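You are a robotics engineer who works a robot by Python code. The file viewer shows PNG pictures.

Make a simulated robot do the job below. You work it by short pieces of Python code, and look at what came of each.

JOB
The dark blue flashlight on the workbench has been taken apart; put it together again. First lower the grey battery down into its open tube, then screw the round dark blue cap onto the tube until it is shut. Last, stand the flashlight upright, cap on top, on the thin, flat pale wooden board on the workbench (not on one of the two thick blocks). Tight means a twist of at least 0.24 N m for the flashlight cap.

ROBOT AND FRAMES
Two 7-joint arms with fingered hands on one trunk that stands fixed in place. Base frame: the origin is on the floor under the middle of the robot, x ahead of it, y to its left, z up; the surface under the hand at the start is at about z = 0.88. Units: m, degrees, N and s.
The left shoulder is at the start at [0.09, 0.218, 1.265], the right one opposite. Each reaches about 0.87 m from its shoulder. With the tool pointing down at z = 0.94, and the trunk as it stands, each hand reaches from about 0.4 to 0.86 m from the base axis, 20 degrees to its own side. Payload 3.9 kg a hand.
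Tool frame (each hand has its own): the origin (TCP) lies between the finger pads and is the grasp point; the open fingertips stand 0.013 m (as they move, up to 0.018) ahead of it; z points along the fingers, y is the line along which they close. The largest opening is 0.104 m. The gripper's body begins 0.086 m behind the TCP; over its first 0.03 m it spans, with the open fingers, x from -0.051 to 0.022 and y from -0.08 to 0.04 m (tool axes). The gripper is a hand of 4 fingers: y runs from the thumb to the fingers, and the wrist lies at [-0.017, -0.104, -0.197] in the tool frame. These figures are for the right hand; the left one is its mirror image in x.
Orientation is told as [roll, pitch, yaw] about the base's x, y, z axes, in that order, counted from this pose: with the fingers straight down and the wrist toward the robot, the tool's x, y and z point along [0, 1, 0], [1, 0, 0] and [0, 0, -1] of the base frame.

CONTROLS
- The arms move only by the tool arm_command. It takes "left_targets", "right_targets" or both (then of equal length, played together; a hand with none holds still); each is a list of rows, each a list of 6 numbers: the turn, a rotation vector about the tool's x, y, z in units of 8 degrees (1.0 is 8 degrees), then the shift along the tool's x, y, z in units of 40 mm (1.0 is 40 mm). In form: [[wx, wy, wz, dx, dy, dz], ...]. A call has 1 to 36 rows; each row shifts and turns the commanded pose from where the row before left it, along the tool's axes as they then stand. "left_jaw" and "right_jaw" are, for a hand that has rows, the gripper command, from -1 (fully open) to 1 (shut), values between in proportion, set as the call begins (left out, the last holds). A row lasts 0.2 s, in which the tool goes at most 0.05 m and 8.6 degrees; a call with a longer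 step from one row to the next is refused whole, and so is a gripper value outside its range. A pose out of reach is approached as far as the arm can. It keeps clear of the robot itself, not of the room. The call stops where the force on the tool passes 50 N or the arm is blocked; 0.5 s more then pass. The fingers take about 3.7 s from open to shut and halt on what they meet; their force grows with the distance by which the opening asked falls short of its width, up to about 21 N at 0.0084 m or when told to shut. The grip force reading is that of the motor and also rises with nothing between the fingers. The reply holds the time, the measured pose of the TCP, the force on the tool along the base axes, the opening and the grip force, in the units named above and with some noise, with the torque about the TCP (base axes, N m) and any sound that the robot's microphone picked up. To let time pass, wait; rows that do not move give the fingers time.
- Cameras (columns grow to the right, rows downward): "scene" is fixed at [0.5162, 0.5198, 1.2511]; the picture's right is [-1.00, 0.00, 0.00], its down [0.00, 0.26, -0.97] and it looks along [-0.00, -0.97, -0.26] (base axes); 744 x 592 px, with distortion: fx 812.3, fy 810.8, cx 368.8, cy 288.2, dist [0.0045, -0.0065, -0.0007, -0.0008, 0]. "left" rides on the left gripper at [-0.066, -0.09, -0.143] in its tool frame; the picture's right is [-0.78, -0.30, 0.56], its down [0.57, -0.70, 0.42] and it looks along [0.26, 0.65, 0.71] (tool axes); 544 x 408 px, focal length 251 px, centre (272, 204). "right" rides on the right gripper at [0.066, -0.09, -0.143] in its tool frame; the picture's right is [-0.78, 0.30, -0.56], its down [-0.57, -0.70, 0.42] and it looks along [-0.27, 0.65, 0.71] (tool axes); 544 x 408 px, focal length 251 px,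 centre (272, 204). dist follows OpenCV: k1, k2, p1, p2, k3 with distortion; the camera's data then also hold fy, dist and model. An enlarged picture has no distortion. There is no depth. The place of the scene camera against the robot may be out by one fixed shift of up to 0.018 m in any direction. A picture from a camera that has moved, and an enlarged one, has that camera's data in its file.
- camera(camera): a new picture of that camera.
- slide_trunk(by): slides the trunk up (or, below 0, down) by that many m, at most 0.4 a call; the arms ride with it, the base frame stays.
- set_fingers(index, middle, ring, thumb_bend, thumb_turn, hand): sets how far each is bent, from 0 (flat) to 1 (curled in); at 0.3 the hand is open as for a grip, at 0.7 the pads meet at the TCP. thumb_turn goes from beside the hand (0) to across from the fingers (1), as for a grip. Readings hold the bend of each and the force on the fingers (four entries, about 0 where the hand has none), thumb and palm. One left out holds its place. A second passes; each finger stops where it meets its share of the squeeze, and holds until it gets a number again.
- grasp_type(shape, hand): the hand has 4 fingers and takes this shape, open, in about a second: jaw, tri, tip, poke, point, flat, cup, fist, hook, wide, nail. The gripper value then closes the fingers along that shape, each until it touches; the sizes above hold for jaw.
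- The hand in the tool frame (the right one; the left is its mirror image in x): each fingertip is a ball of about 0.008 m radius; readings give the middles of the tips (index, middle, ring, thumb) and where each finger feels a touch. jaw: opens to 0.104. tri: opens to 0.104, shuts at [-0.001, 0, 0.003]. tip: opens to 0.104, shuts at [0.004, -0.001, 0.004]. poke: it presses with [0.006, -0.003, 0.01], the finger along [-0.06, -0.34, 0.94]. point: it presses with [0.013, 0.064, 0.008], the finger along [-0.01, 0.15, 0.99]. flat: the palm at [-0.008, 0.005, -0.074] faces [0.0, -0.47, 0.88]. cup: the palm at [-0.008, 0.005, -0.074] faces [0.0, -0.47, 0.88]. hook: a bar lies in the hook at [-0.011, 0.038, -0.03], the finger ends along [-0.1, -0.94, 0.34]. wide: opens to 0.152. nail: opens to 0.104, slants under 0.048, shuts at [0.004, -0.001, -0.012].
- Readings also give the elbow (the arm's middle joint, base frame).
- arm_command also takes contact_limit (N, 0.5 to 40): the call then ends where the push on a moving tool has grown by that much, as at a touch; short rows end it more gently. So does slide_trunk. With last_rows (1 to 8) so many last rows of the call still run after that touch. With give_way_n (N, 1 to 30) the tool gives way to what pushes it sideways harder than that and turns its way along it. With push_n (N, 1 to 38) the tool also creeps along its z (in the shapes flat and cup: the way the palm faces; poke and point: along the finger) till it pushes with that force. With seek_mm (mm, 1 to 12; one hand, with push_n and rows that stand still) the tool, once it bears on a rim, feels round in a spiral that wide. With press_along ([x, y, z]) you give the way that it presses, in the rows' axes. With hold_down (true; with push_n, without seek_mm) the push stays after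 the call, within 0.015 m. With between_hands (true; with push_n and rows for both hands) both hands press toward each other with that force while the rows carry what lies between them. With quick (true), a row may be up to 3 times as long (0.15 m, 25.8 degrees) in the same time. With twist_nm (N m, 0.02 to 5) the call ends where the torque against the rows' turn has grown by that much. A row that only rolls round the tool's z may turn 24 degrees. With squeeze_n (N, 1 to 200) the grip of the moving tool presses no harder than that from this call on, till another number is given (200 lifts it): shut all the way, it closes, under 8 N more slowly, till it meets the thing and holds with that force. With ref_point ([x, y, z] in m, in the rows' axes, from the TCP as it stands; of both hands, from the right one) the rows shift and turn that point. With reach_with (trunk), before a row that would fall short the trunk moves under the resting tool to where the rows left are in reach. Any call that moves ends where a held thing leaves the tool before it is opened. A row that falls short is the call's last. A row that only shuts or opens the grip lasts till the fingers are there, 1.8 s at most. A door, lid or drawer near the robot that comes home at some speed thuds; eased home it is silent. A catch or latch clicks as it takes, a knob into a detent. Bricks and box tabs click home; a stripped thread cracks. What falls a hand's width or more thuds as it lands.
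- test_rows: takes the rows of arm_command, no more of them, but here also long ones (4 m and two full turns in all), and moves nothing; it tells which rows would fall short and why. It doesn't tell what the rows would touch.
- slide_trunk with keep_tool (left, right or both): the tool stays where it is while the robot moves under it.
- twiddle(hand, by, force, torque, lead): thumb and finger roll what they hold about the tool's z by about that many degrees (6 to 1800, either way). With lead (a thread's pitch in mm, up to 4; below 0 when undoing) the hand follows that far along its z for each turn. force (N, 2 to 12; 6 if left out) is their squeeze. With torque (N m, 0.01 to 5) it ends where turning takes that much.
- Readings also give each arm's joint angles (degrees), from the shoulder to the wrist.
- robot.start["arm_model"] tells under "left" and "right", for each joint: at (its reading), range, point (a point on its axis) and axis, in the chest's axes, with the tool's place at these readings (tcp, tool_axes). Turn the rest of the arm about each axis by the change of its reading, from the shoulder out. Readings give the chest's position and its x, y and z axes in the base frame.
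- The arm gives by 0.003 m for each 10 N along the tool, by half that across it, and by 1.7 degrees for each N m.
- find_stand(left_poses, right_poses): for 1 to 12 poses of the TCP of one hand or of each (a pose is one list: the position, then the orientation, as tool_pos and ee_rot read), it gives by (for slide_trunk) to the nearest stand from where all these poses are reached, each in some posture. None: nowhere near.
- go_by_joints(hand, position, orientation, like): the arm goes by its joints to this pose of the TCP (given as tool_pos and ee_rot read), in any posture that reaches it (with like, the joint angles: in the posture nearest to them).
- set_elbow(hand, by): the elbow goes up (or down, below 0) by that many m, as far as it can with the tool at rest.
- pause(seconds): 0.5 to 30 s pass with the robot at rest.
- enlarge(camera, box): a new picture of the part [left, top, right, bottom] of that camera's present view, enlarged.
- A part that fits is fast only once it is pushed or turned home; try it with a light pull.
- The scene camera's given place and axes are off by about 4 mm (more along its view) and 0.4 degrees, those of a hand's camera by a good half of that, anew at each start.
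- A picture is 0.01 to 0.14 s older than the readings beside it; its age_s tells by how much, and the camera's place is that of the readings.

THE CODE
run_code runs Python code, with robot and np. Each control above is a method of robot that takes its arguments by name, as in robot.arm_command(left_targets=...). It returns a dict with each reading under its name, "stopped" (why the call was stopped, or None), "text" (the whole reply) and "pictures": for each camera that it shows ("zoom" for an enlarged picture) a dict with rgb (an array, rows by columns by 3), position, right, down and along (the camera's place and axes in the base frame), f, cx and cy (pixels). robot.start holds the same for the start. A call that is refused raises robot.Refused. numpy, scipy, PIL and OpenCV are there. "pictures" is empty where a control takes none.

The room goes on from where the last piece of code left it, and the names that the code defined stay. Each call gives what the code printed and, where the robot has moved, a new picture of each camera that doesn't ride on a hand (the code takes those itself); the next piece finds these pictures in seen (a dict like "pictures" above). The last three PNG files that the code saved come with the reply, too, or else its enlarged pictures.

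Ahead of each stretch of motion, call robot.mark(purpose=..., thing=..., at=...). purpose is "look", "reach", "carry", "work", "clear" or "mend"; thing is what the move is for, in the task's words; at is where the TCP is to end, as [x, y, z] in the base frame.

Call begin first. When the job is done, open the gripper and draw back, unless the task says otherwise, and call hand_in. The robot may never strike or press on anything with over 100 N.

Request:
begin()

```text
The code runs in /workdir/runs/start0.
time_s: 0.0
left_tool_pos: [0.5579, -0.0171, 1.1393]
left_ee_rot: [0.0, 0.1, 0.0]
left_wrist_force: [0.1, 0.8, 0.4]
left_moment: [0.0, -0.04, 0.02]
left_width: 0.1039
left_gripper_force: 0.1
left_shape: jaw
left_bend: [0.3, 0.3, 0.3, 0.3, 0.98]
left_finger forces: [0.1, 0.1, 0.1, 0.0, 0.0, 0.0]
left_fingertips: [[-0.0114, 0.0596, 0.003], [0.0111, 0.0605, 0.0038], [0.0342, 0.0602, 0.0001], [0.0005, -0.0602, 0.001]]
left_joint angles: [83.8, 44.4, -57.5, 97.5, -120.1, 89.9, -113.7]
left_elbow: [0.3577, 0.3281, 1.285]
right_tool_pos: [0.4717, -0.3814, 1.2371]
right_ee_rot: [0.0, 0.0, 0.0]
right_wrist_force: [0.1, 0.2, 0.4]
right_moment: [0.03, -0.01, -0.02]
right_width: 0.1036
right_gripper_force: 0.1
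right_shape: jaw
right_bend: [0.3, 0.3, 0.3, 0.3, 0.98]
right_finger forces: [0.0, 0.0, 0.1, 0.0, 0.0, 0.0]
right_fingertips: [[0.0123, 0.0592, 0.0034], [-0.0108, 0.0591, 0.0043], [-0.0352, 0.0592, 0.0], [-0.0005, -0.0602, 0.0008]]
right_joint angles: [4.4, 81.9, 30.5, 126.9, 82.4, -92.5, 33.5]
right_elbow: [0.1046, -0.5125, 1.2237]
trunk travel left (down, up): [-0.701, 0.239]
chest position: [-0.0004, 0.0, 1.2481]
chest axes: [[1.0, -0.0004, -0.0002], [0.0004, 1.0, 0.0001], [0.0002, -0.0001, 1.0]]
at 0 s; pictures: scene
```

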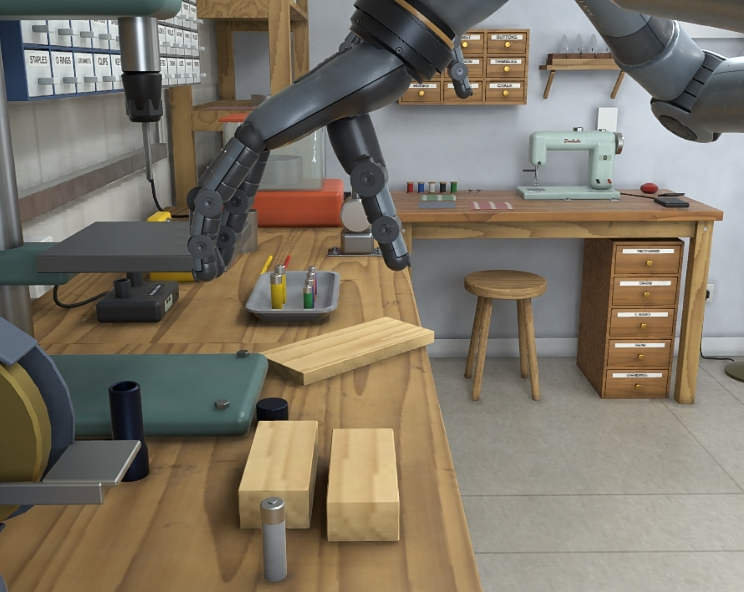

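```python
from PIL import Image
import json
def save(p,name,scale=1):
    im=Image.fromarray(np.array(p['rgb']).astype(np.uint8))
    if scale!=1: im=im.resize((int(im.width*scale),int(im.height*scale)),Image.LANCZOS)
    im.save(name)
def info(p): return {k:(np.round(v,4).tolist() if hasattr(v,'__len__') and not isinstance(v,str) else v) for k,v in p.items() if k!='rgb'}
print({k:v for k,v in robot.start.items() if k not in('pictures','text')})
S=robot.start['pictures']['scene'];print(info(S))
L=robot.camera(camera='left')['pictures']['left'];print(info(L));save(L,'l.png',2)
R=robot.camera(camera='right')['pictures']['right'];print(info(R));save(R,'r.png',2)
Z=robot.enlarge(camera='scene',box=[80,300,460,592])['pictures']['zoom'];print(info(Z));save(Z,'z.png')
```

```text
{'stopped': None, 'time_s': 0.0, 'left_tool_pos': [0.5579, -0.0171, 1.1393], 'left_ee_rot': [0.0, 0.1, 0.0], 'left_wrist_force': [0.1, 0.8, 0.4], 'left_moment': [0.0, -0.04, 0.02], 'left_width': 0.1039, 'left_gripper_force': 0.1, 'left_shape': 'jaw', 'left_bend': [0.3, 0.3, 0.3, 0.3, 0.98], 'left_finger forces': [0.1, 0.1, 0.1, 0.0, 0.0, 0.0], 'left_fingertips': [[-0.0114, 0.0596, 0.003], [0.0111, 0.0605, 0.0038], [0.0342, 0.0602, 0.0001], [0.0005, -0.0602, 0.001]], 'left_joint angles': [83.8, 44.4, -57.5, 97.5, -120.1, 89.9, -113.7], 'left_elbow': [0.3577, 0.3281, 1.285], 'right_tool_pos': [0.4717, -0.3814, 1.2371], 'right_ee_rot': [0.0, 0.0, 0.0], 'right_wrist_force': [0.1, 0.2, 0.4], 'right_moment': [0.03, -0.01, -0.02], 'right_width': 0.1036, 'right_gripper_force': 0.1, 'right_shape': 'jaw', 'right_bend': [0.3, 0.3, 0.3, 0.3, 0.98], 'right_finger forces': [0.0, 0.0, 0.1, 0.0, 0.0, 0.0], 'right_fingertips': [[0.0123, 0.0592, 0.0034], [-0.0108, 0.0591, 0.0043], [-0.0352, 0.0592, 0.0], [-0.0005, -0.0602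, 0.0008]], 'right_joint angles': [4.4, 81.9, 30.5, 126.9, 82.4, -92.5, 33.5], 'right_elbow': [0.1046, -0.5125, 1.2237], 'trunk travel left (down, up)': [-0.701, 0.239], 'chest position': [-0.0004, 0.0, 1.2481], 'chest axes': [[1.0, -0.0004, -0.0002], [0.0004, 1.0, 0.0001], [0.0002, -0.0001, 1.0]], 'arm_model': {'left': {'at': [83.82, 44.39, -57.49, 97.52, -120.11, 89.93, -113.72], 'range': [[-66.0, 170.0], [-23.0, 147.0], [-147.0, 147.0], [2.0, 144.0], [-164.0, 164.0], [-115.0, 115.0], [-172.0, 172.0]], 'point': [[0.0698, 0.1537, 0.0001], [0.0902, 0.2178, 0.0176], [0.1669, 0.2581, 0.0214], [0.359, 0.3266, 0.0376], [0.4219, 0.2371, 0.0662], [0.4515, 0.0001, 0.0883], [0.4846, 0.0001, 0.0444]], 'axis': [[0.0001, -0.9554, -0.2954], [0.1075, -0.2937, 0.9498], [-0.8842, -0.465, -0.0437], [0.1536, -0.2012, -0.9674], [-0.3216, 0.9156, -0.2415], [0.7312, 0.4021, 0.551], [-0.602, 0.0004, 0.7985]], 'slides': [False, False, False, False, False, False, False], 'tcp': [0.5559, -0.0168, -0.1082], 'tool_axes': [[0.0004, 1.0, -0.0002], [1.0, -0.0004, 0.0002], [0.0002, -0.0002, -1.0]]}, 'right': {'at': [4.41, 81.87, 30.5, 126.87, 82.36, -92.46, 33.54], 'range': [[-66.0, 170.0], [-23.0, 147.0], [-147.0, 147.0], [2.0, 144.0], [-164.0, 164.0], [-115.0, 115.0], [-172.0, 172.0]], 'point': [[0.0698, -0.1534, 0.0001], [0.0714, -0.2229, 0.0002], [0.0742, -0.3087, -0.012], [0.1054, -0.5106, -0.0235], [0.1906, -0.475, 0.0417], [0.3659, -0.3984, 0.1863], [0.399, -0.3984, 0.1424]], 'axis': [[-0.0001, -0.9553, 0.2956], [-0.997, -0.0227, -0.0736], [0.0329, -0.9896, -0.1401], [-0.566, -0.134, 0.8134], [0.6393, 0.5517, 0.5357], [0.4407, -0.8337, 0.3327], [0.6022, -0.0003, -0.7983]], 'slides': [False, False, False, False, False, False, False], 'tcp': [0.4705, -0.3817, -0.0102], 'tool_axes': [[0.0004, 1.0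, 0.0], [1.0, -0.0004, 0.0005], [0.0005, 0.0, -1.0]]}}}
{'position': [0.5162, 0.5198, 1.2511], 'right': [-1.0, 0.0044, 0.0], 'down': [0.0011, 0.2599, -0.9656], 'along': [-0.0042, -0.9656, -0.2599], 'f': 812.3, 'cx': 368.8, 'cy': 288.2, 'fy': 810.8, 'dist': [0.0045, -0.0065, -0.0007, -0.0008, 0.0], 'model': 'radial', 'age_s': 0.096}
{'position': [0.4666, -0.0825, 1.2823], 'right': [-0.2956, -0.7759, -0.5572], 'down': [-0.7017, 0.5723, -0.4245], 'along': [0.6482, 0.2655, -0.7136], 'f': 251.4, 'cx': 272.0, 'cy': 204.0, 'age_s': 0.105}
{'position': [0.3811, -0.3139, 1.3807], 'right': [0.2958, -0.7764, 0.5566], 'down': [-0.7018, -0.5719, -0.4248], 'along': [0.6481, -0.2649, -0.714], 'f': 251.4, 'cx': 272.0, 'cy': 204.0, 'age_s': 0.122}
{'position': [0.5162, 0.5198, 1.2511], 'right': [-1.0, 0.0044, 0.0], 'down': [0.0011, 0.2599, -0.9656], 'along': [-0.0042, -0.9656, -0.2599], 'f': 1591.4, 'cx': 565.0, 'cy': -12.4, 'age_s': 0.096}
at 0 s; pictures: l.png, r.png, z.png
```

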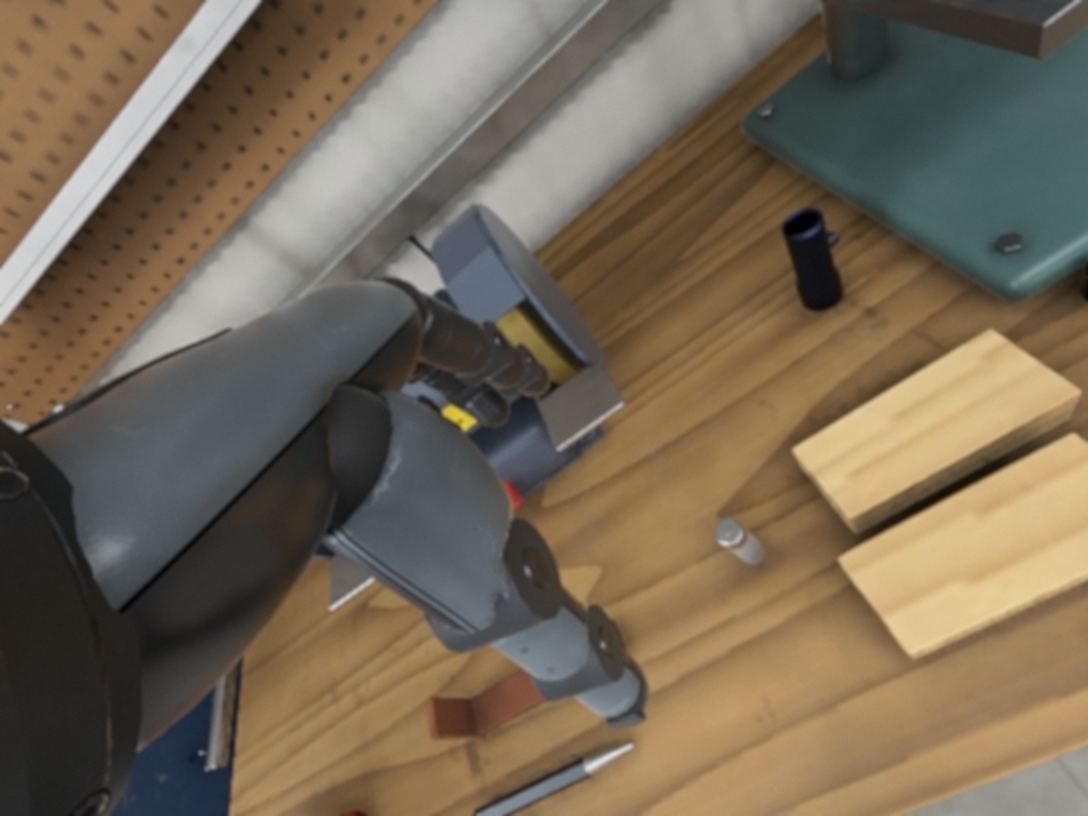

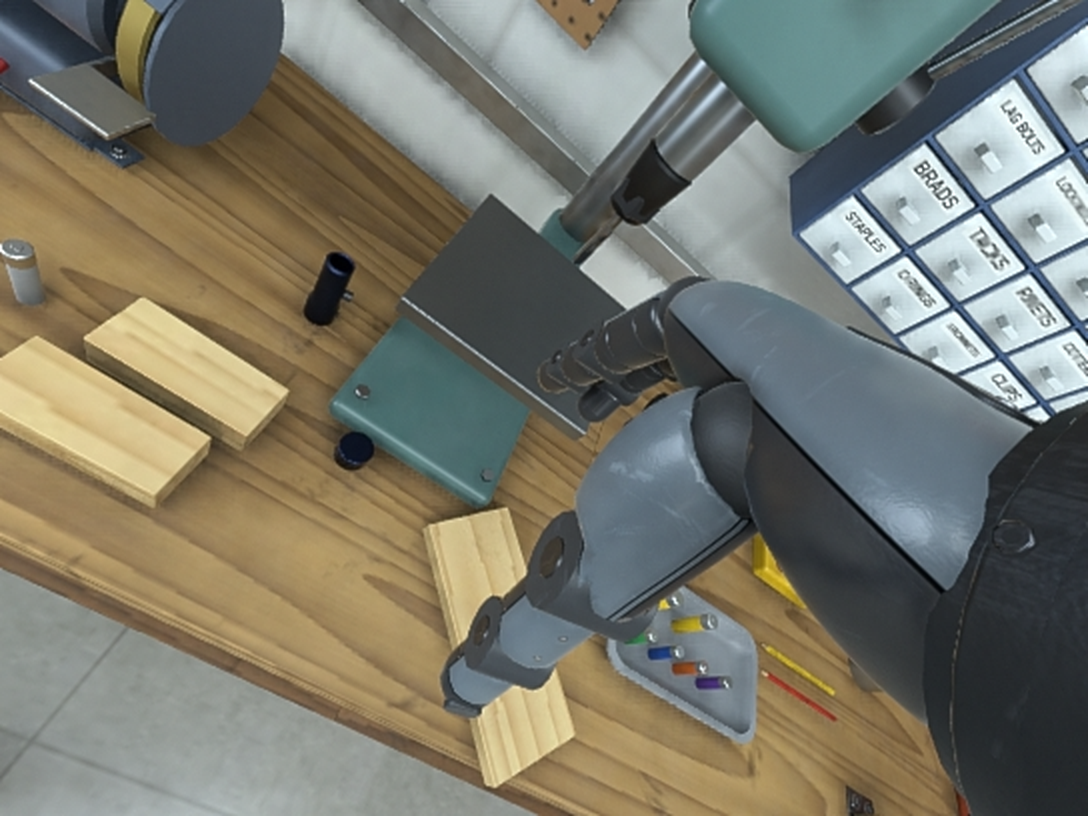

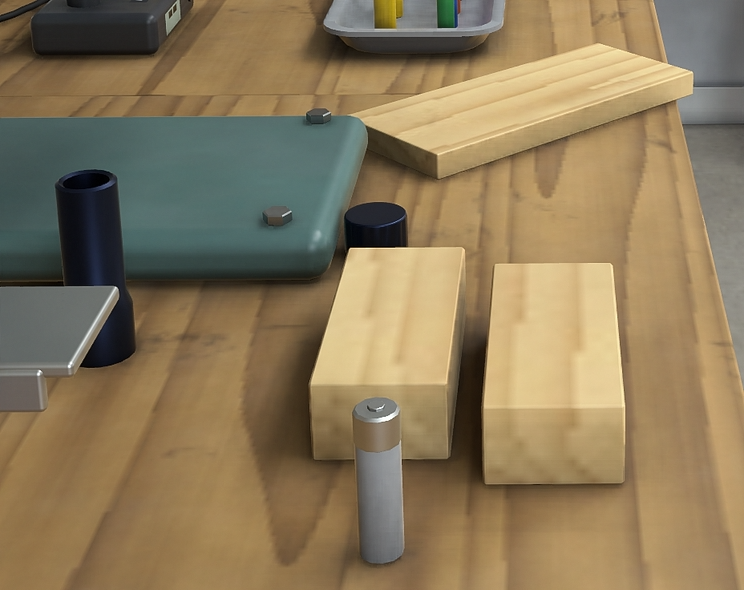

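```python
def zoom(cam,box,name=None):
    Z=robot.enlarge(camera=cam,box=[int(b) for b in box])['pictures']['zoom']
    if name: save(Z,name)
    return Z
def ray(p,u,v):
    fy=p.get('fy',p['f'])
    d=np.array(p['right'])*(u-p['cx'])/p['f']+np.array(p['down'])*(v-p['cy'])/fy+np.array(p['along'])
    return np.array(p['position'],float),d/np.linalg.norm(d)
def atz(p,u,v,z):
    o,d=ray(p,u,v);return o+d*(z-o[2])/d[2]
def proj(p,X):
    X=np.array(X,float)-np.array(p['position']);fy=p.get('fy',p['f'])
    a=X@np.array(p['along'])
    return np.array([p['cx']+p['f']*(X@np.array(p['right']))/a,p['cy']+fy*(X@np.array(p['down']))/a]).T
def tri(rs):
    A=np.zeros((3,3));b=np.zeros(3)
    for o,d in rs:
        M=np.eye(3)-np.outer(d,d);A+=M;b+=M@o
    X=np.linalg.solve(A,b)
    return X,[float(np.linalg.norm(np.cross(X-o,d))) for o,d in rs]
def montage(ps,name):
    ims=[Image.fromarray(np.array(p['rgb']).astype(np.uint8)) for p in ps]
    W=sum(i.width for i in ims);H=max(i.height for i in ims)
    M=Image.new('RGB',(W,H));x=0
    for i in ims: M.paste(i,(x,0));x+=i.width
    M.save(name);print([i.size for i in ims])
St=zoom('scene',[66,370,196,500]);Lt=zoom('left',[370,90,446,166]);Rt=zoom('right',[128,108,200,180])
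save(St,'a.png');save(Lt,'b.png',2);save(Rt,'c.png',2)
for p in(St,Lt,Rt):print(info(p),p['rgb'].shape)
```

```text
{'position': [0.5162, 0.5198, 1.2511], 'right': [-1.0, 0.0044, 0.0], 'down': [0.0011, 0.2599, -0.9656], 'along': [-0.0042, -0.9656, -0.2599], 'f': 3682.0, 'cx': 1448.5, 'cy': -371.6, 'age_s': 0.096} (590, 744, 3)
{'position': [0.4666, -0.0825, 1.2823], 'right': [-0.2956, -0.7759, -0.5572], 'down': [-0.7017, 0.5723, -0.4245], 'along': [0.6482, 0.2655, -0.7136], 'f': 1349.8, 'cx': -458.1, 'cy': 612.0, 'age_s': 0.105} (408, 544, 3)
{'position': [0.3811, -0.3139, 1.3807], 'right': [0.2958, -0.7764, 0.5566], 'down': [-0.7018, -0.5719, -0.4248], 'along': [0.6481, -0.2649, -0.714], 'f': 1424.7, 'cx': 884.0, 'cy': 544.0, 'age_s': 0.122} (408, 544, 3)
at 0 s; pictures: a.png, b.png, c.png
```

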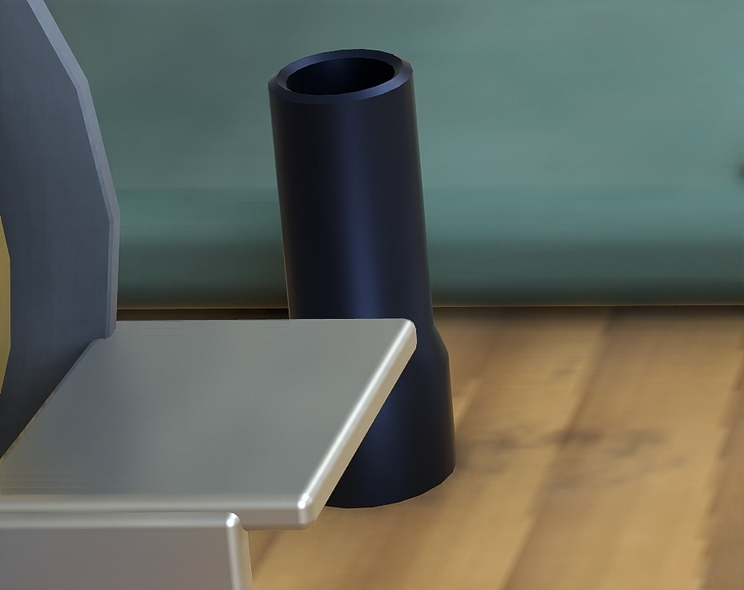

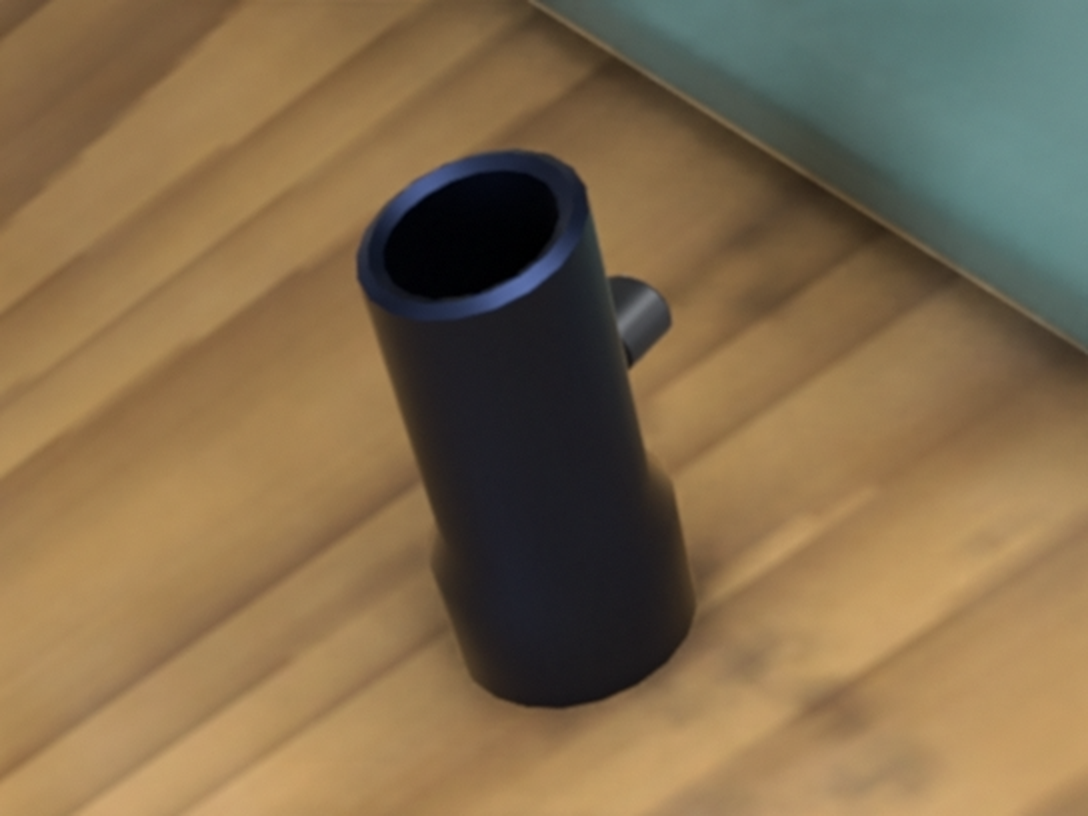

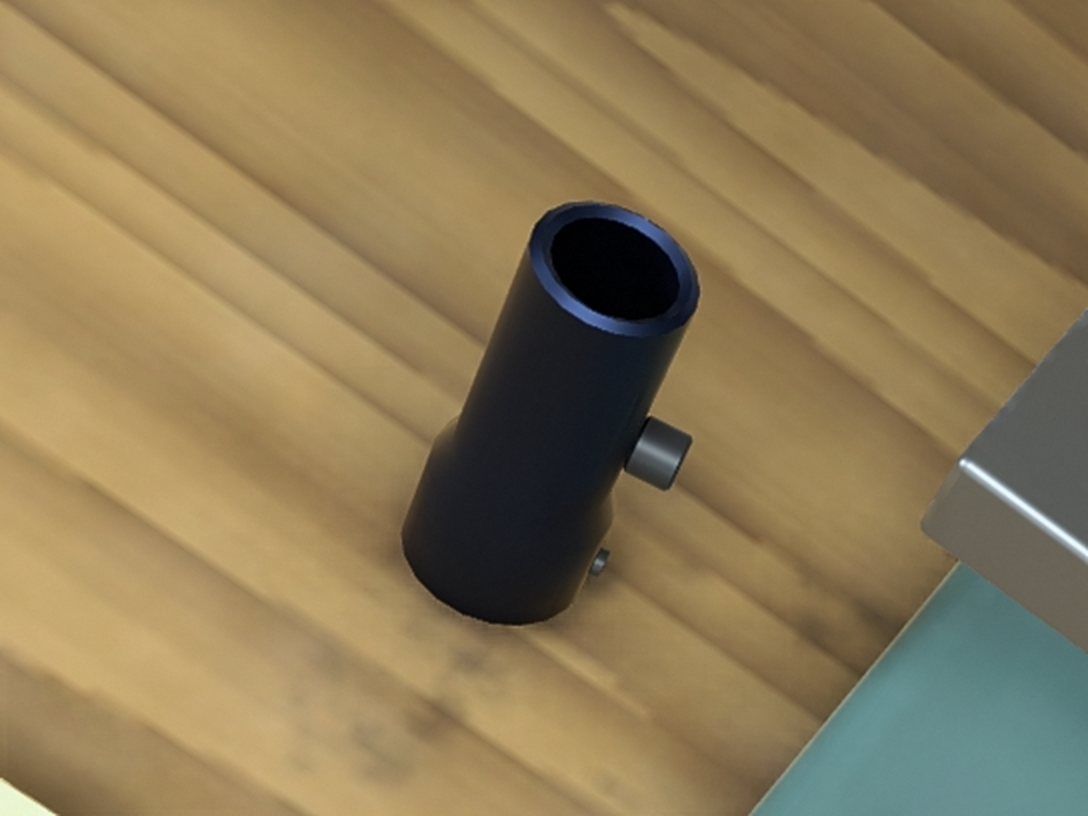

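```python
X,e=tri([ray(St,341,74),ray(Lt,472/2,233/2),ray(Rt,615/2,267/2)]);print('tube top',X,e)
print(tri([ray(Lt,472/2,233/2),ray(Rt,615/2,267/2)]))
Sb=zoom('scene',[220,485,330,592]);Lb=zoom('left',[336,236,404,304]);Rb=zoom('right',[0,102,68,170])
save(Sb,'a.png');save(Lb,'b.png',2);save(Rb,'c.png',2)
for p in(Sb,Lb,Rb):print(info(p),p['rgb'].shape)
```

```text
tube top [ 0.74953002 -0.2079285   0.96315037] [0.005603821178020816, 0.0041443669448627376, 0.00465400153622466]
(array([ 0.74236385, -0.20781162,  0.97511601]), [0.001127389644771485, 0.0011273896447713482])
{'position': [0.5162, 0.5198, 1.2511], 'right': [-1.0, 0.0044, 0.0], 'down': [0.0011, 0.2599, -0.9656], 'along': [-0.0042, -0.9656, -0.2599], 'f': 4471.2, 'cx': 887.7, 'cy': -1085.5, 'age_s': 0.096} (590, 744, 3)
{'position': [0.4666, -0.0825, 1.2823], 'right': [-0.2956, -0.7759, -0.5572], 'down': [-0.7017, 0.5723, -0.4245], 'along': [0.6482, 0.2655, -0.7136], 'f': 1508.5, 'cx': -316.0, 'cy': -192.0, 'age_s': 0.105} (408, 544, 3)
{'position': [0.3811, -0.3139, 1.3807], 'right': [0.2958, -0.7764, 0.5566], 'down': [-0.7018, -0.5719, -0.4248], 'along': [0.6481, -0.2649, -0.714], 'f': 1508.5, 'cx': 1632.0, 'cy': 612.0, 'age_s': 0.122} (408, 544, 3)
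at 0 s; pictures: a.png, b.png, c.png
```

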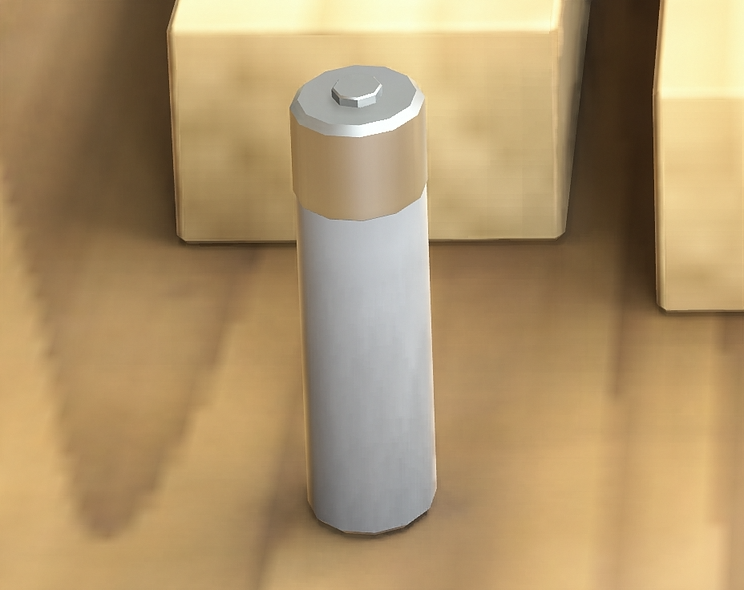

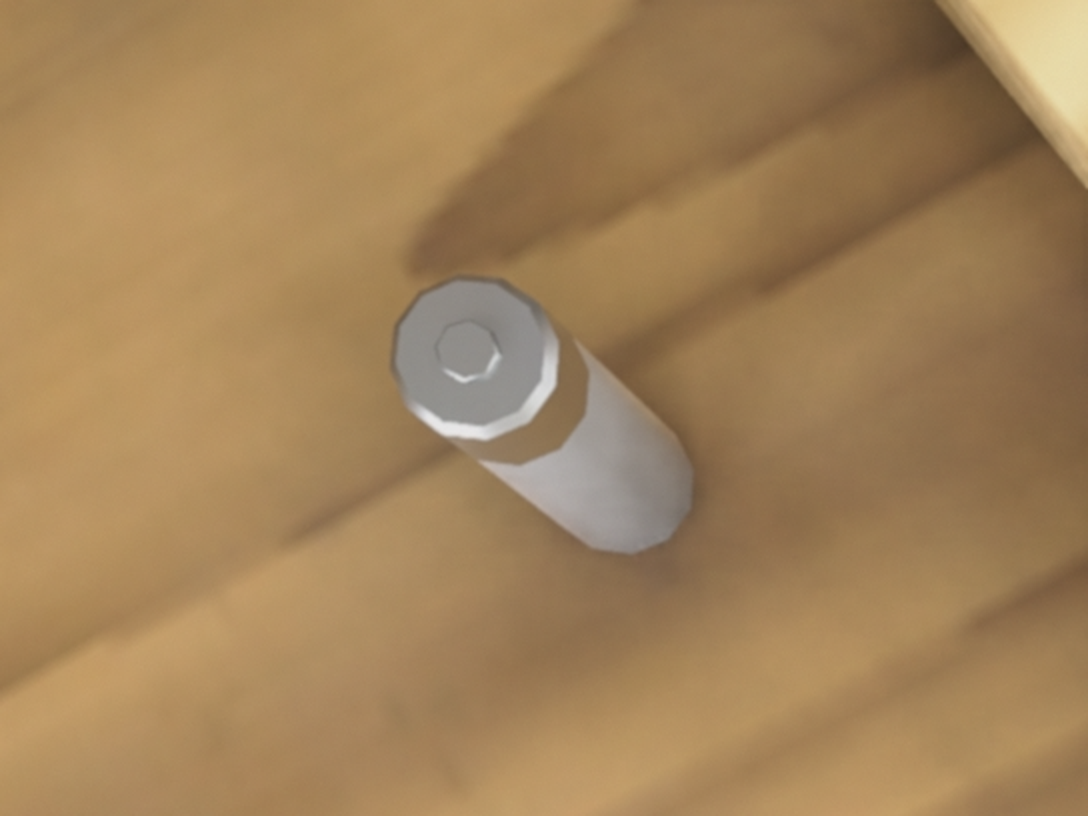

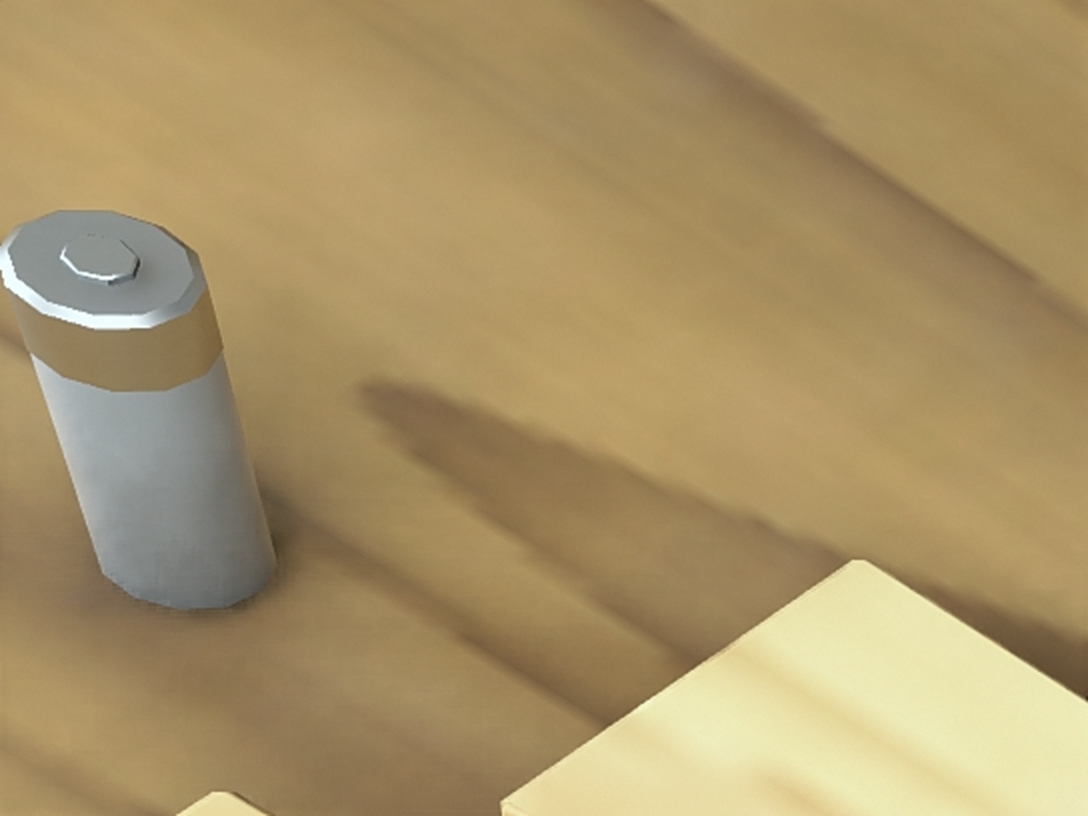

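```python
Sc=zoom('scene',[222,360,322,460]);Rc=zoom('right',[143,192,211,260]);Rbo=zoom('right',[170,240,330,400])
save(Sc,'a.png');save(Rc,'b.png',2);save(Rbo,'c.png',2)
for p in(Sc,Rc,Rbo):print(info(p),p['rgb'].shape)
```

```text
{'position': [0.5162, 0.5198, 1.2511], 'right': [-1.0, 0.0044, 0.0], 'down': [0.0011, 0.2599, -0.9656], 'along': [-0.0042, -0.9656, -0.2599], 'f': 4784.4, 'cx': 941.8, 'cy': -423.8, 'age_s': 0.096} (590, 744, 3)
{'position': [0.3811, -0.3139, 1.3807], 'right': [0.2958, -0.7764, 0.5566], 'down': [-0.7018, -0.5719, -0.4248], 'along': [0.6481, -0.2649, -0.714], 'f': 1508.5, 'cx': 842.0, 'cy': 72.0, 'age_s': 0.122} (408, 544, 3)
{'position': [0.3811, -0.3139, 1.3807], 'right': [0.2958, -0.7764, 0.5566], 'down': [-0.7018, -0.5719, -0.4248], 'along': [0.6481, -0.2649, -0.714], 'f': 641.1, 'cx': 328.1, 'cy': -91.8, 'age_s': 0.122} (408, 544, 3)
at 0 s; pictures: a.png, b.png, c.png
```

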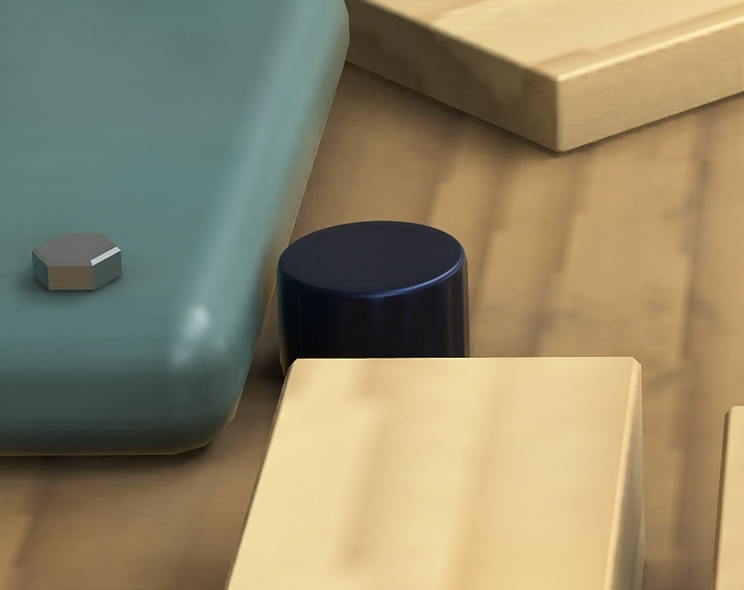

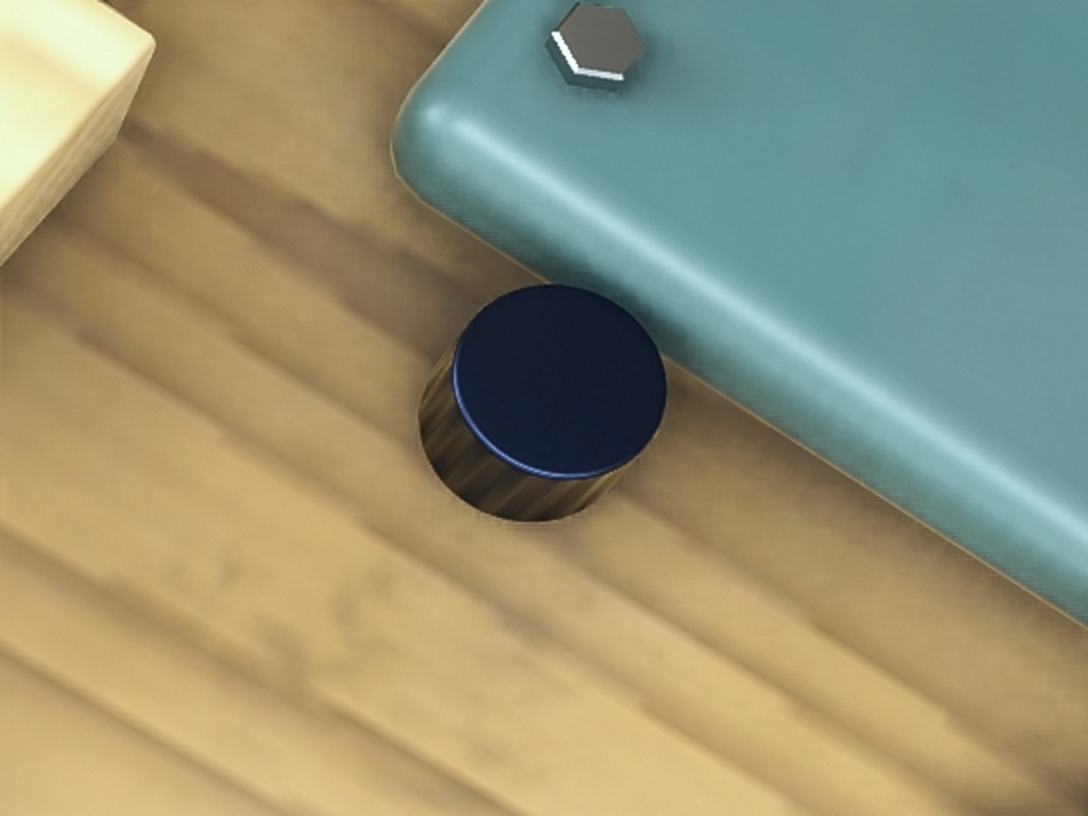

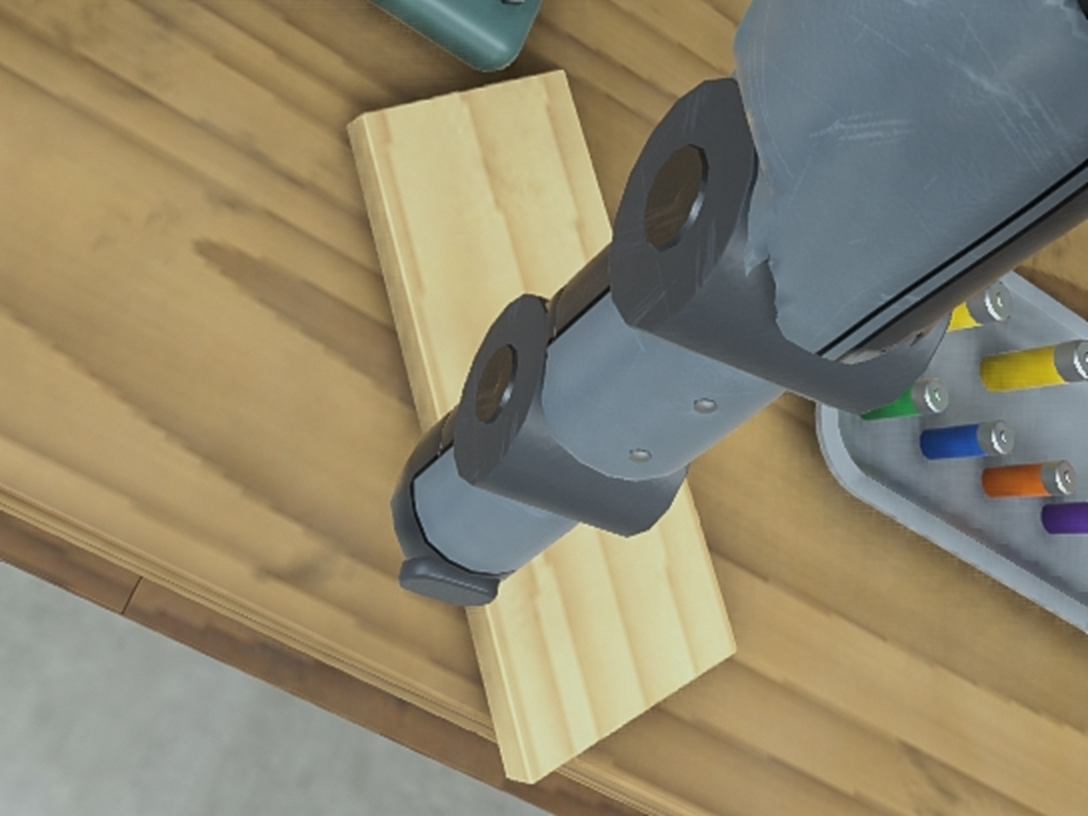

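```python
Sk=zoom('scene',[200,385,420,560]);Lk=zoom('left',[344,100,544,340]);Rk=zoom('right',[0,130,200,270])
save(Sk,'a.png',1.5);save(Lk,'b.png',2);save(Rk,'c.png',2)
for p in(Sk,Lk,Rk):print(info(p),p['rgb'].shape)
print(tri([ray(Lb,467/2,349/2),ray(Rb,100/2,255/2)]),tri([ray(Sb,357,88),ray(Lb,467/2,349/2),ray(Rb,100/2,255/2)]))
print(tri([ray(Sc,373,257),ray(Rc,560/2,379/2)]))
```

```text
{'position': [0.5162, 0.5198, 1.2511], 'right': [-1.0, 0.0044, 0.0], 'down': [0.0011, 0.2599, -0.9656], 'along': [-0.0042, -0.9656, -0.2599], 'f': 2733.0, 'cx': 569.4, 'cy': -326.5, 'age_s': 0.096} (590, 744, 3)
{'position': [0.4666, -0.0825, 1.2823], 'right': [-0.2956, -0.7759, -0.5572], 'down': [-0.7017, 0.5723, -0.4245], 'along': [0.6482, 0.2655, -0.7136], 'f': 427.4, 'cx': 81.6, 'cy': 176.8, 'age_s': 0.105} (408, 544, 3)
{'position': [0.3811, -0.3139, 1.3807], 'right': [0.2958, -0.7764, 0.5566], 'down': [-0.7018, -0.5719, -0.4248], 'along': [0.6481, -0.2649, -0.714], 'f': 683.9, 'cx': 739.8, 'cy': 214.9, 'age_s': 0.122} (408, 544, 3)
(array([ 0.58775661, -0.04323022,  0.95193827]), [0.0012265466218187822, 0.0012265466218186537]) (array([ 0.59158939, -0.03760986,  0.93614053]), [0.005381318720439422, 0.003557451954656758, 0.005335164930965029])
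(array([ 0.62395804, -0.32386613,  0.89227861]), [0.003963090765108922, 0.003963090765108769])
at 0 s; pictures: a.png, b.png, c.png
```

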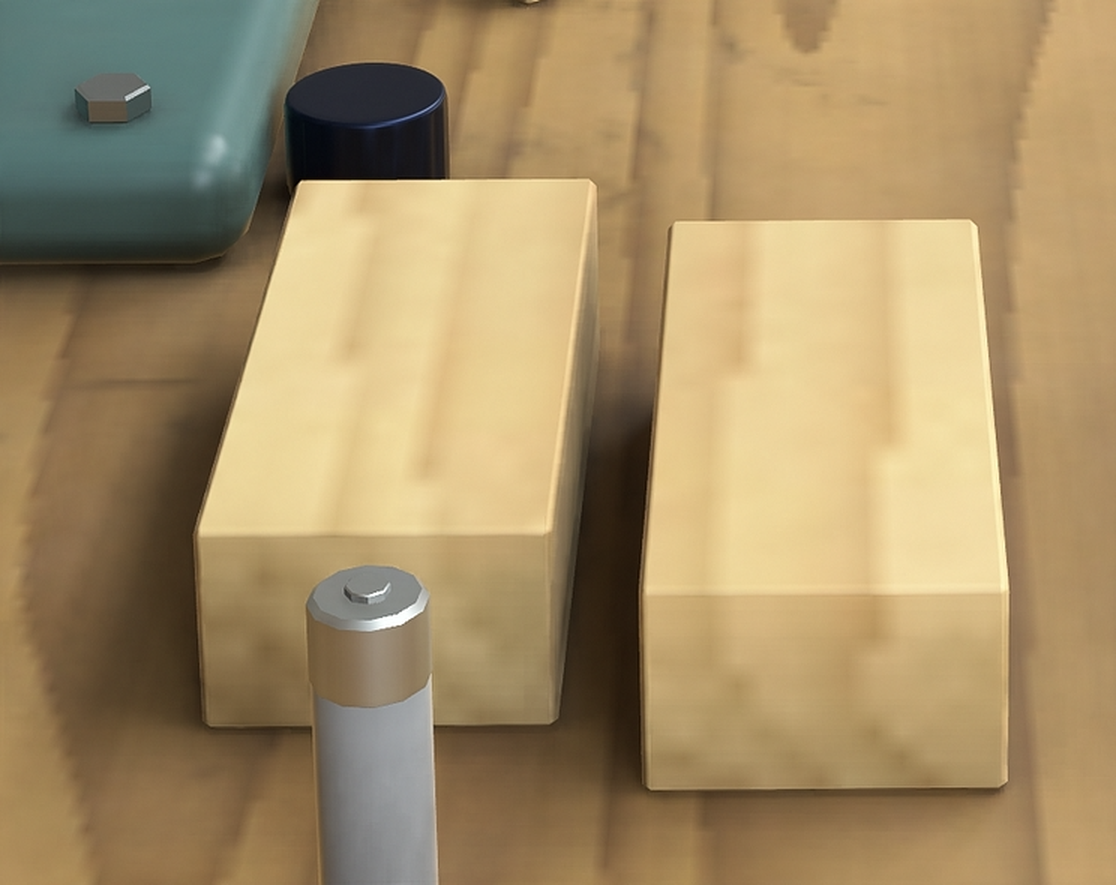

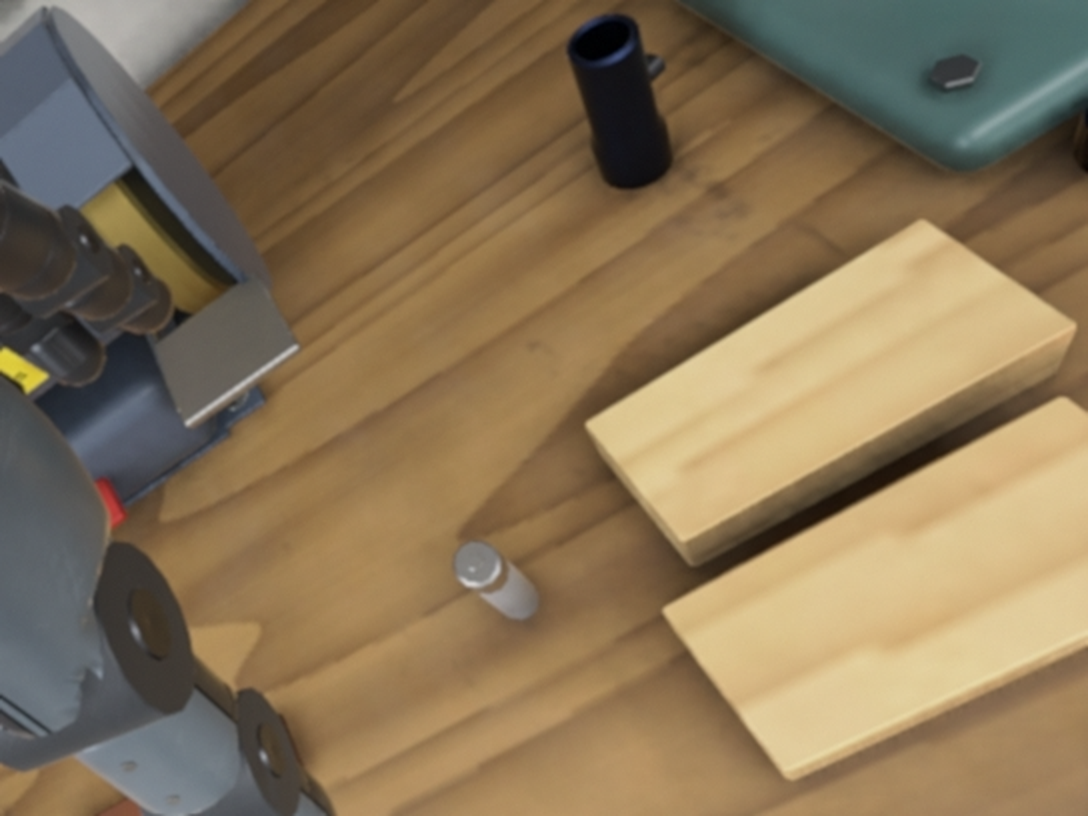

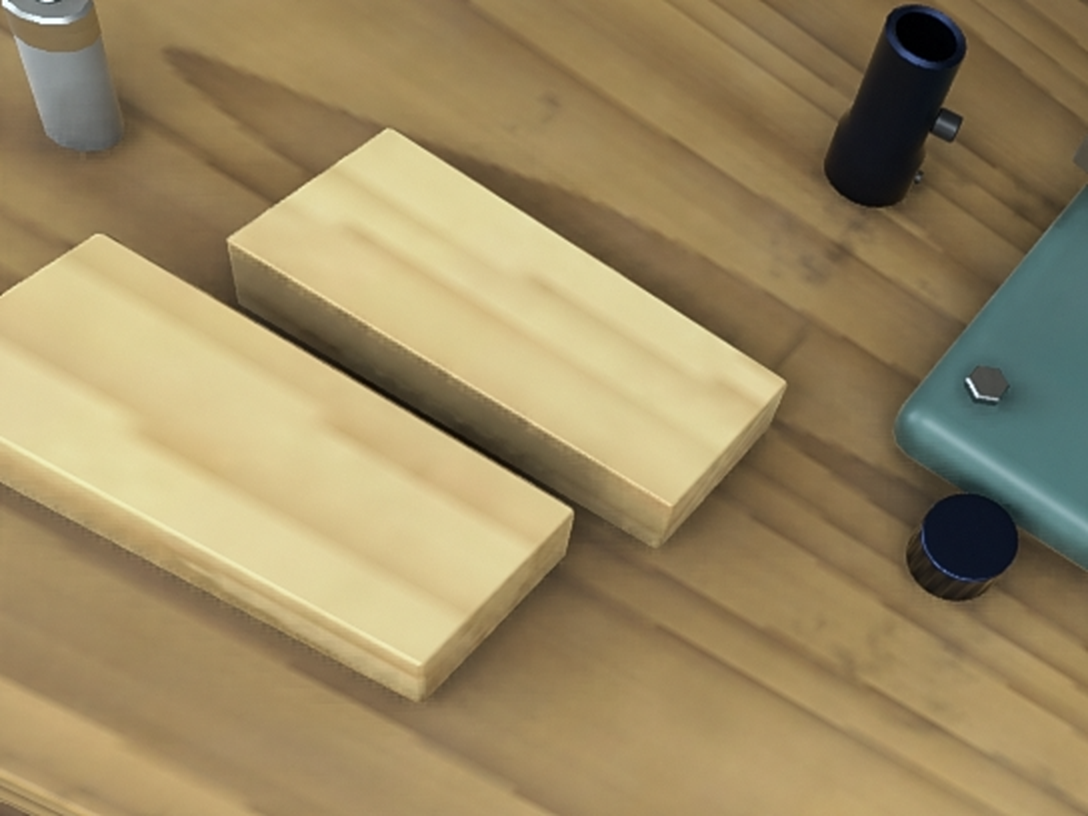

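```python
from scipy.optimize import least_squares
from scipy.spatial.transform import Rotation as Rot
def camM(p): return np.array([p['right'],p['down'],p['along']],float).T
def corr(p,c):
    q=dict(p);M=camM(p)
    q['position']=np.array(p['position'])+M@c[:3]
    M2=M@Rot.from_rotvec(c[3:6]).as_matrix()
    q['right'],q['down'],q['along']=M2.T
    return q
obs={
'tube':[('s',St,341,73.5),('l',Lt,472/2,233/2),('r',Rt,615/2,267/2)],
'bat':[('s',Sb,357,88),('l',Lb,467/2,349/2),('r',Rb,100/2,255/2)],
'cap':[('s',Sc,373,257),('r',Rc,560/2,379/2)],
'bolt':[('s',Sc,77,247),('r',Rc,598/2,38/2),('l',Lk,956/2,69/2)],
'A1':[('s',Sk,199/1.5,532/1.5),('l',Lk,588/2,425/2),('r',Rk,388/2,130/2)],
'A2':[('s',Sk,547/1.5,530/1.5),('l',Lk,682/2,542/2),('r',Rk,231/2,240/2)],
'A3':[('s',Sk,591/1.5,180/1.5),('l',Lk,1073/2,324/2),('r',Rk,670/2,505/2)],
'A4':[('s',Sk,301/1.5,181/1.5),('l',Lk,922/2,220/2),('r',Rk,784/2,382/2)],
'B1':[('s',Sk,646/1.5,592/1.5),('l',Lk,665/2,609/2),('r',Rk,101/2,235/2)],
'B4':[('s',Sk,675/1.5,221/1.5),('l',Lk,1062/2,398/2),('r',Rk,571/2,512/2)],
'B3':[('s',Sk,971/1.5,220/1.5),('r',Rk,421/2,667/2)],
'B2':[('s',Sk,1003/1.5,590/1.5),('l',Lk,787/2,771/2)],
'bd1':[('s',Sc,559,78),('r',Rbo,361/2,117/2)],
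'bd2':[('s',Z,692,72),('r',Rbo,531/2,782/2)],
'bd3':[('s',Z,600,43),('r',Rbo,735/2,650/2)],
'rest':[('s',St,407,322),('l',Lk,295/2,345/2)],
}
def BA(obs,extra=None,verbose=True):
    names=list(obs);X0=np.array([tri([ray(p,u,v) for _,p,u,v in obs[n]])[0] for n in names])
    ci={'s':0,'l':1,'r':2}
    def f(x):
        C=x[:18].reshape(3,6);X=x[18:].reshape(-1,3);r=[]
        for i,n in enumerate(names):
            for k,p,u,v in obs[n]:
                q=corr(p,C[ci[k]]);r+=list((proj(q,X[i])-[u,v])/np.hypot(1.0,p['f']*0.0005))
        r+=list(C[0,:3]/0.010)+list(C[0,3:]/np.radians(0.3))
        for j in(1,2): r+=list(C[j,:3]/0.0017)+list(C[j,3:]/np.radians(0.17))
        D=dict(zip(names,X))
        for grp in (['A1','A2','A3','A4'],['B1','B2','B3','B4'],['bd1','bd2','bd3']):
            z=np.array([D[g][2] for g in grp]);r+=list((z-z.mean())/0.0004)
        if extra: r+=list(extra(C,D))
        return np.array(r)
    s=least_squares(f,np.r_[np.zeros(18),X0.ravel()],x_scale=0.001)
    C=s.x[:18].reshape(3,6);D=dict(zip(names,s.x[18:].reshape(-1,3)))
    sd=np.sqrt(np.diag(np.linalg.inv(s.jac.T@s.jac)))
    if verbose:
        print('cost',s.cost,len(s.fun)-len(s.x))
        for j in range(3): print(np.round(C[j,:3]*1000,1),np.round(np.degrees(C[j,3:]),2))
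        for i,n in enumerate(names): print(n,np.round(D[n],4),np.round(sd[18+3*i:21+3*i]*1000,1))
    return dict(zip('slr',C)),D
CC,D=BA(obs)
print(corr(S,CC['s'])['position'])
Sh=zoom('scene',[170,100,440,300]);save(Sh,'a.png',1.5)
```

```text
cost 7.862971087797149 45
[ -4.7 -13.9   9.7] [-0.28  0.17  0.11]
[-0.8  0.1  1. ] [-0.02 -0.08  0.02]
[ 0.2  1.  -0.4] [-0.04 -0.02 -0.13]
tube [ 0.7454 -0.2075  0.9709] [3.1 1.5 3.5]
bat [ 0.5897 -0.0408  0.9457] [2.  1.9 3.7]
cap [ 0.6216 -0.325   0.9019] [2.3 2.  4. ]
bolt [ 0.6716 -0.297   0.9162] [2.6 1.8 3.9]
A1 [ 0.6252 -0.1065  0.9178] [2.3 1.7 3.9]
A2 [ 0.5678 -0.1068  0.9178] [1.9 1.6 3.9]
A3 [ 0.568  -0.2442  0.9179] [1.9 1.6 3.9]
A4 [ 0.6254 -0.2443  0.9179] [2.3 1.6 3.9]
B1 [ 0.5504 -0.0869  0.9178] [1.8 1.7 3.9]
B4 [ 0.5504 -0.2246  0.918 ] [1.8 1.6 3.9]
B3 [ 0.4926 -0.2251  0.9179] [1.6 1.5 3.9]
B2 [ 0.4924 -0.0869  0.9178] [1.6 1.7 3.9]
bd1 [ 0.5936 -0.4281  0.8971] [2.2 2.8 4.2]
bd2 [ 0.4203 -0.5908  0.8971] [1.7 4.2 4.2]
bd3 [ 0.486  -0.6614  0.8971] [1.9 4.9 4.3]
rest [ 0.6831 -0.0314  1.0002] [2.7 2.1 3.2]
[0.52086017 0.50681952 1.26203959]
at 0 s; pictures: a.png
```

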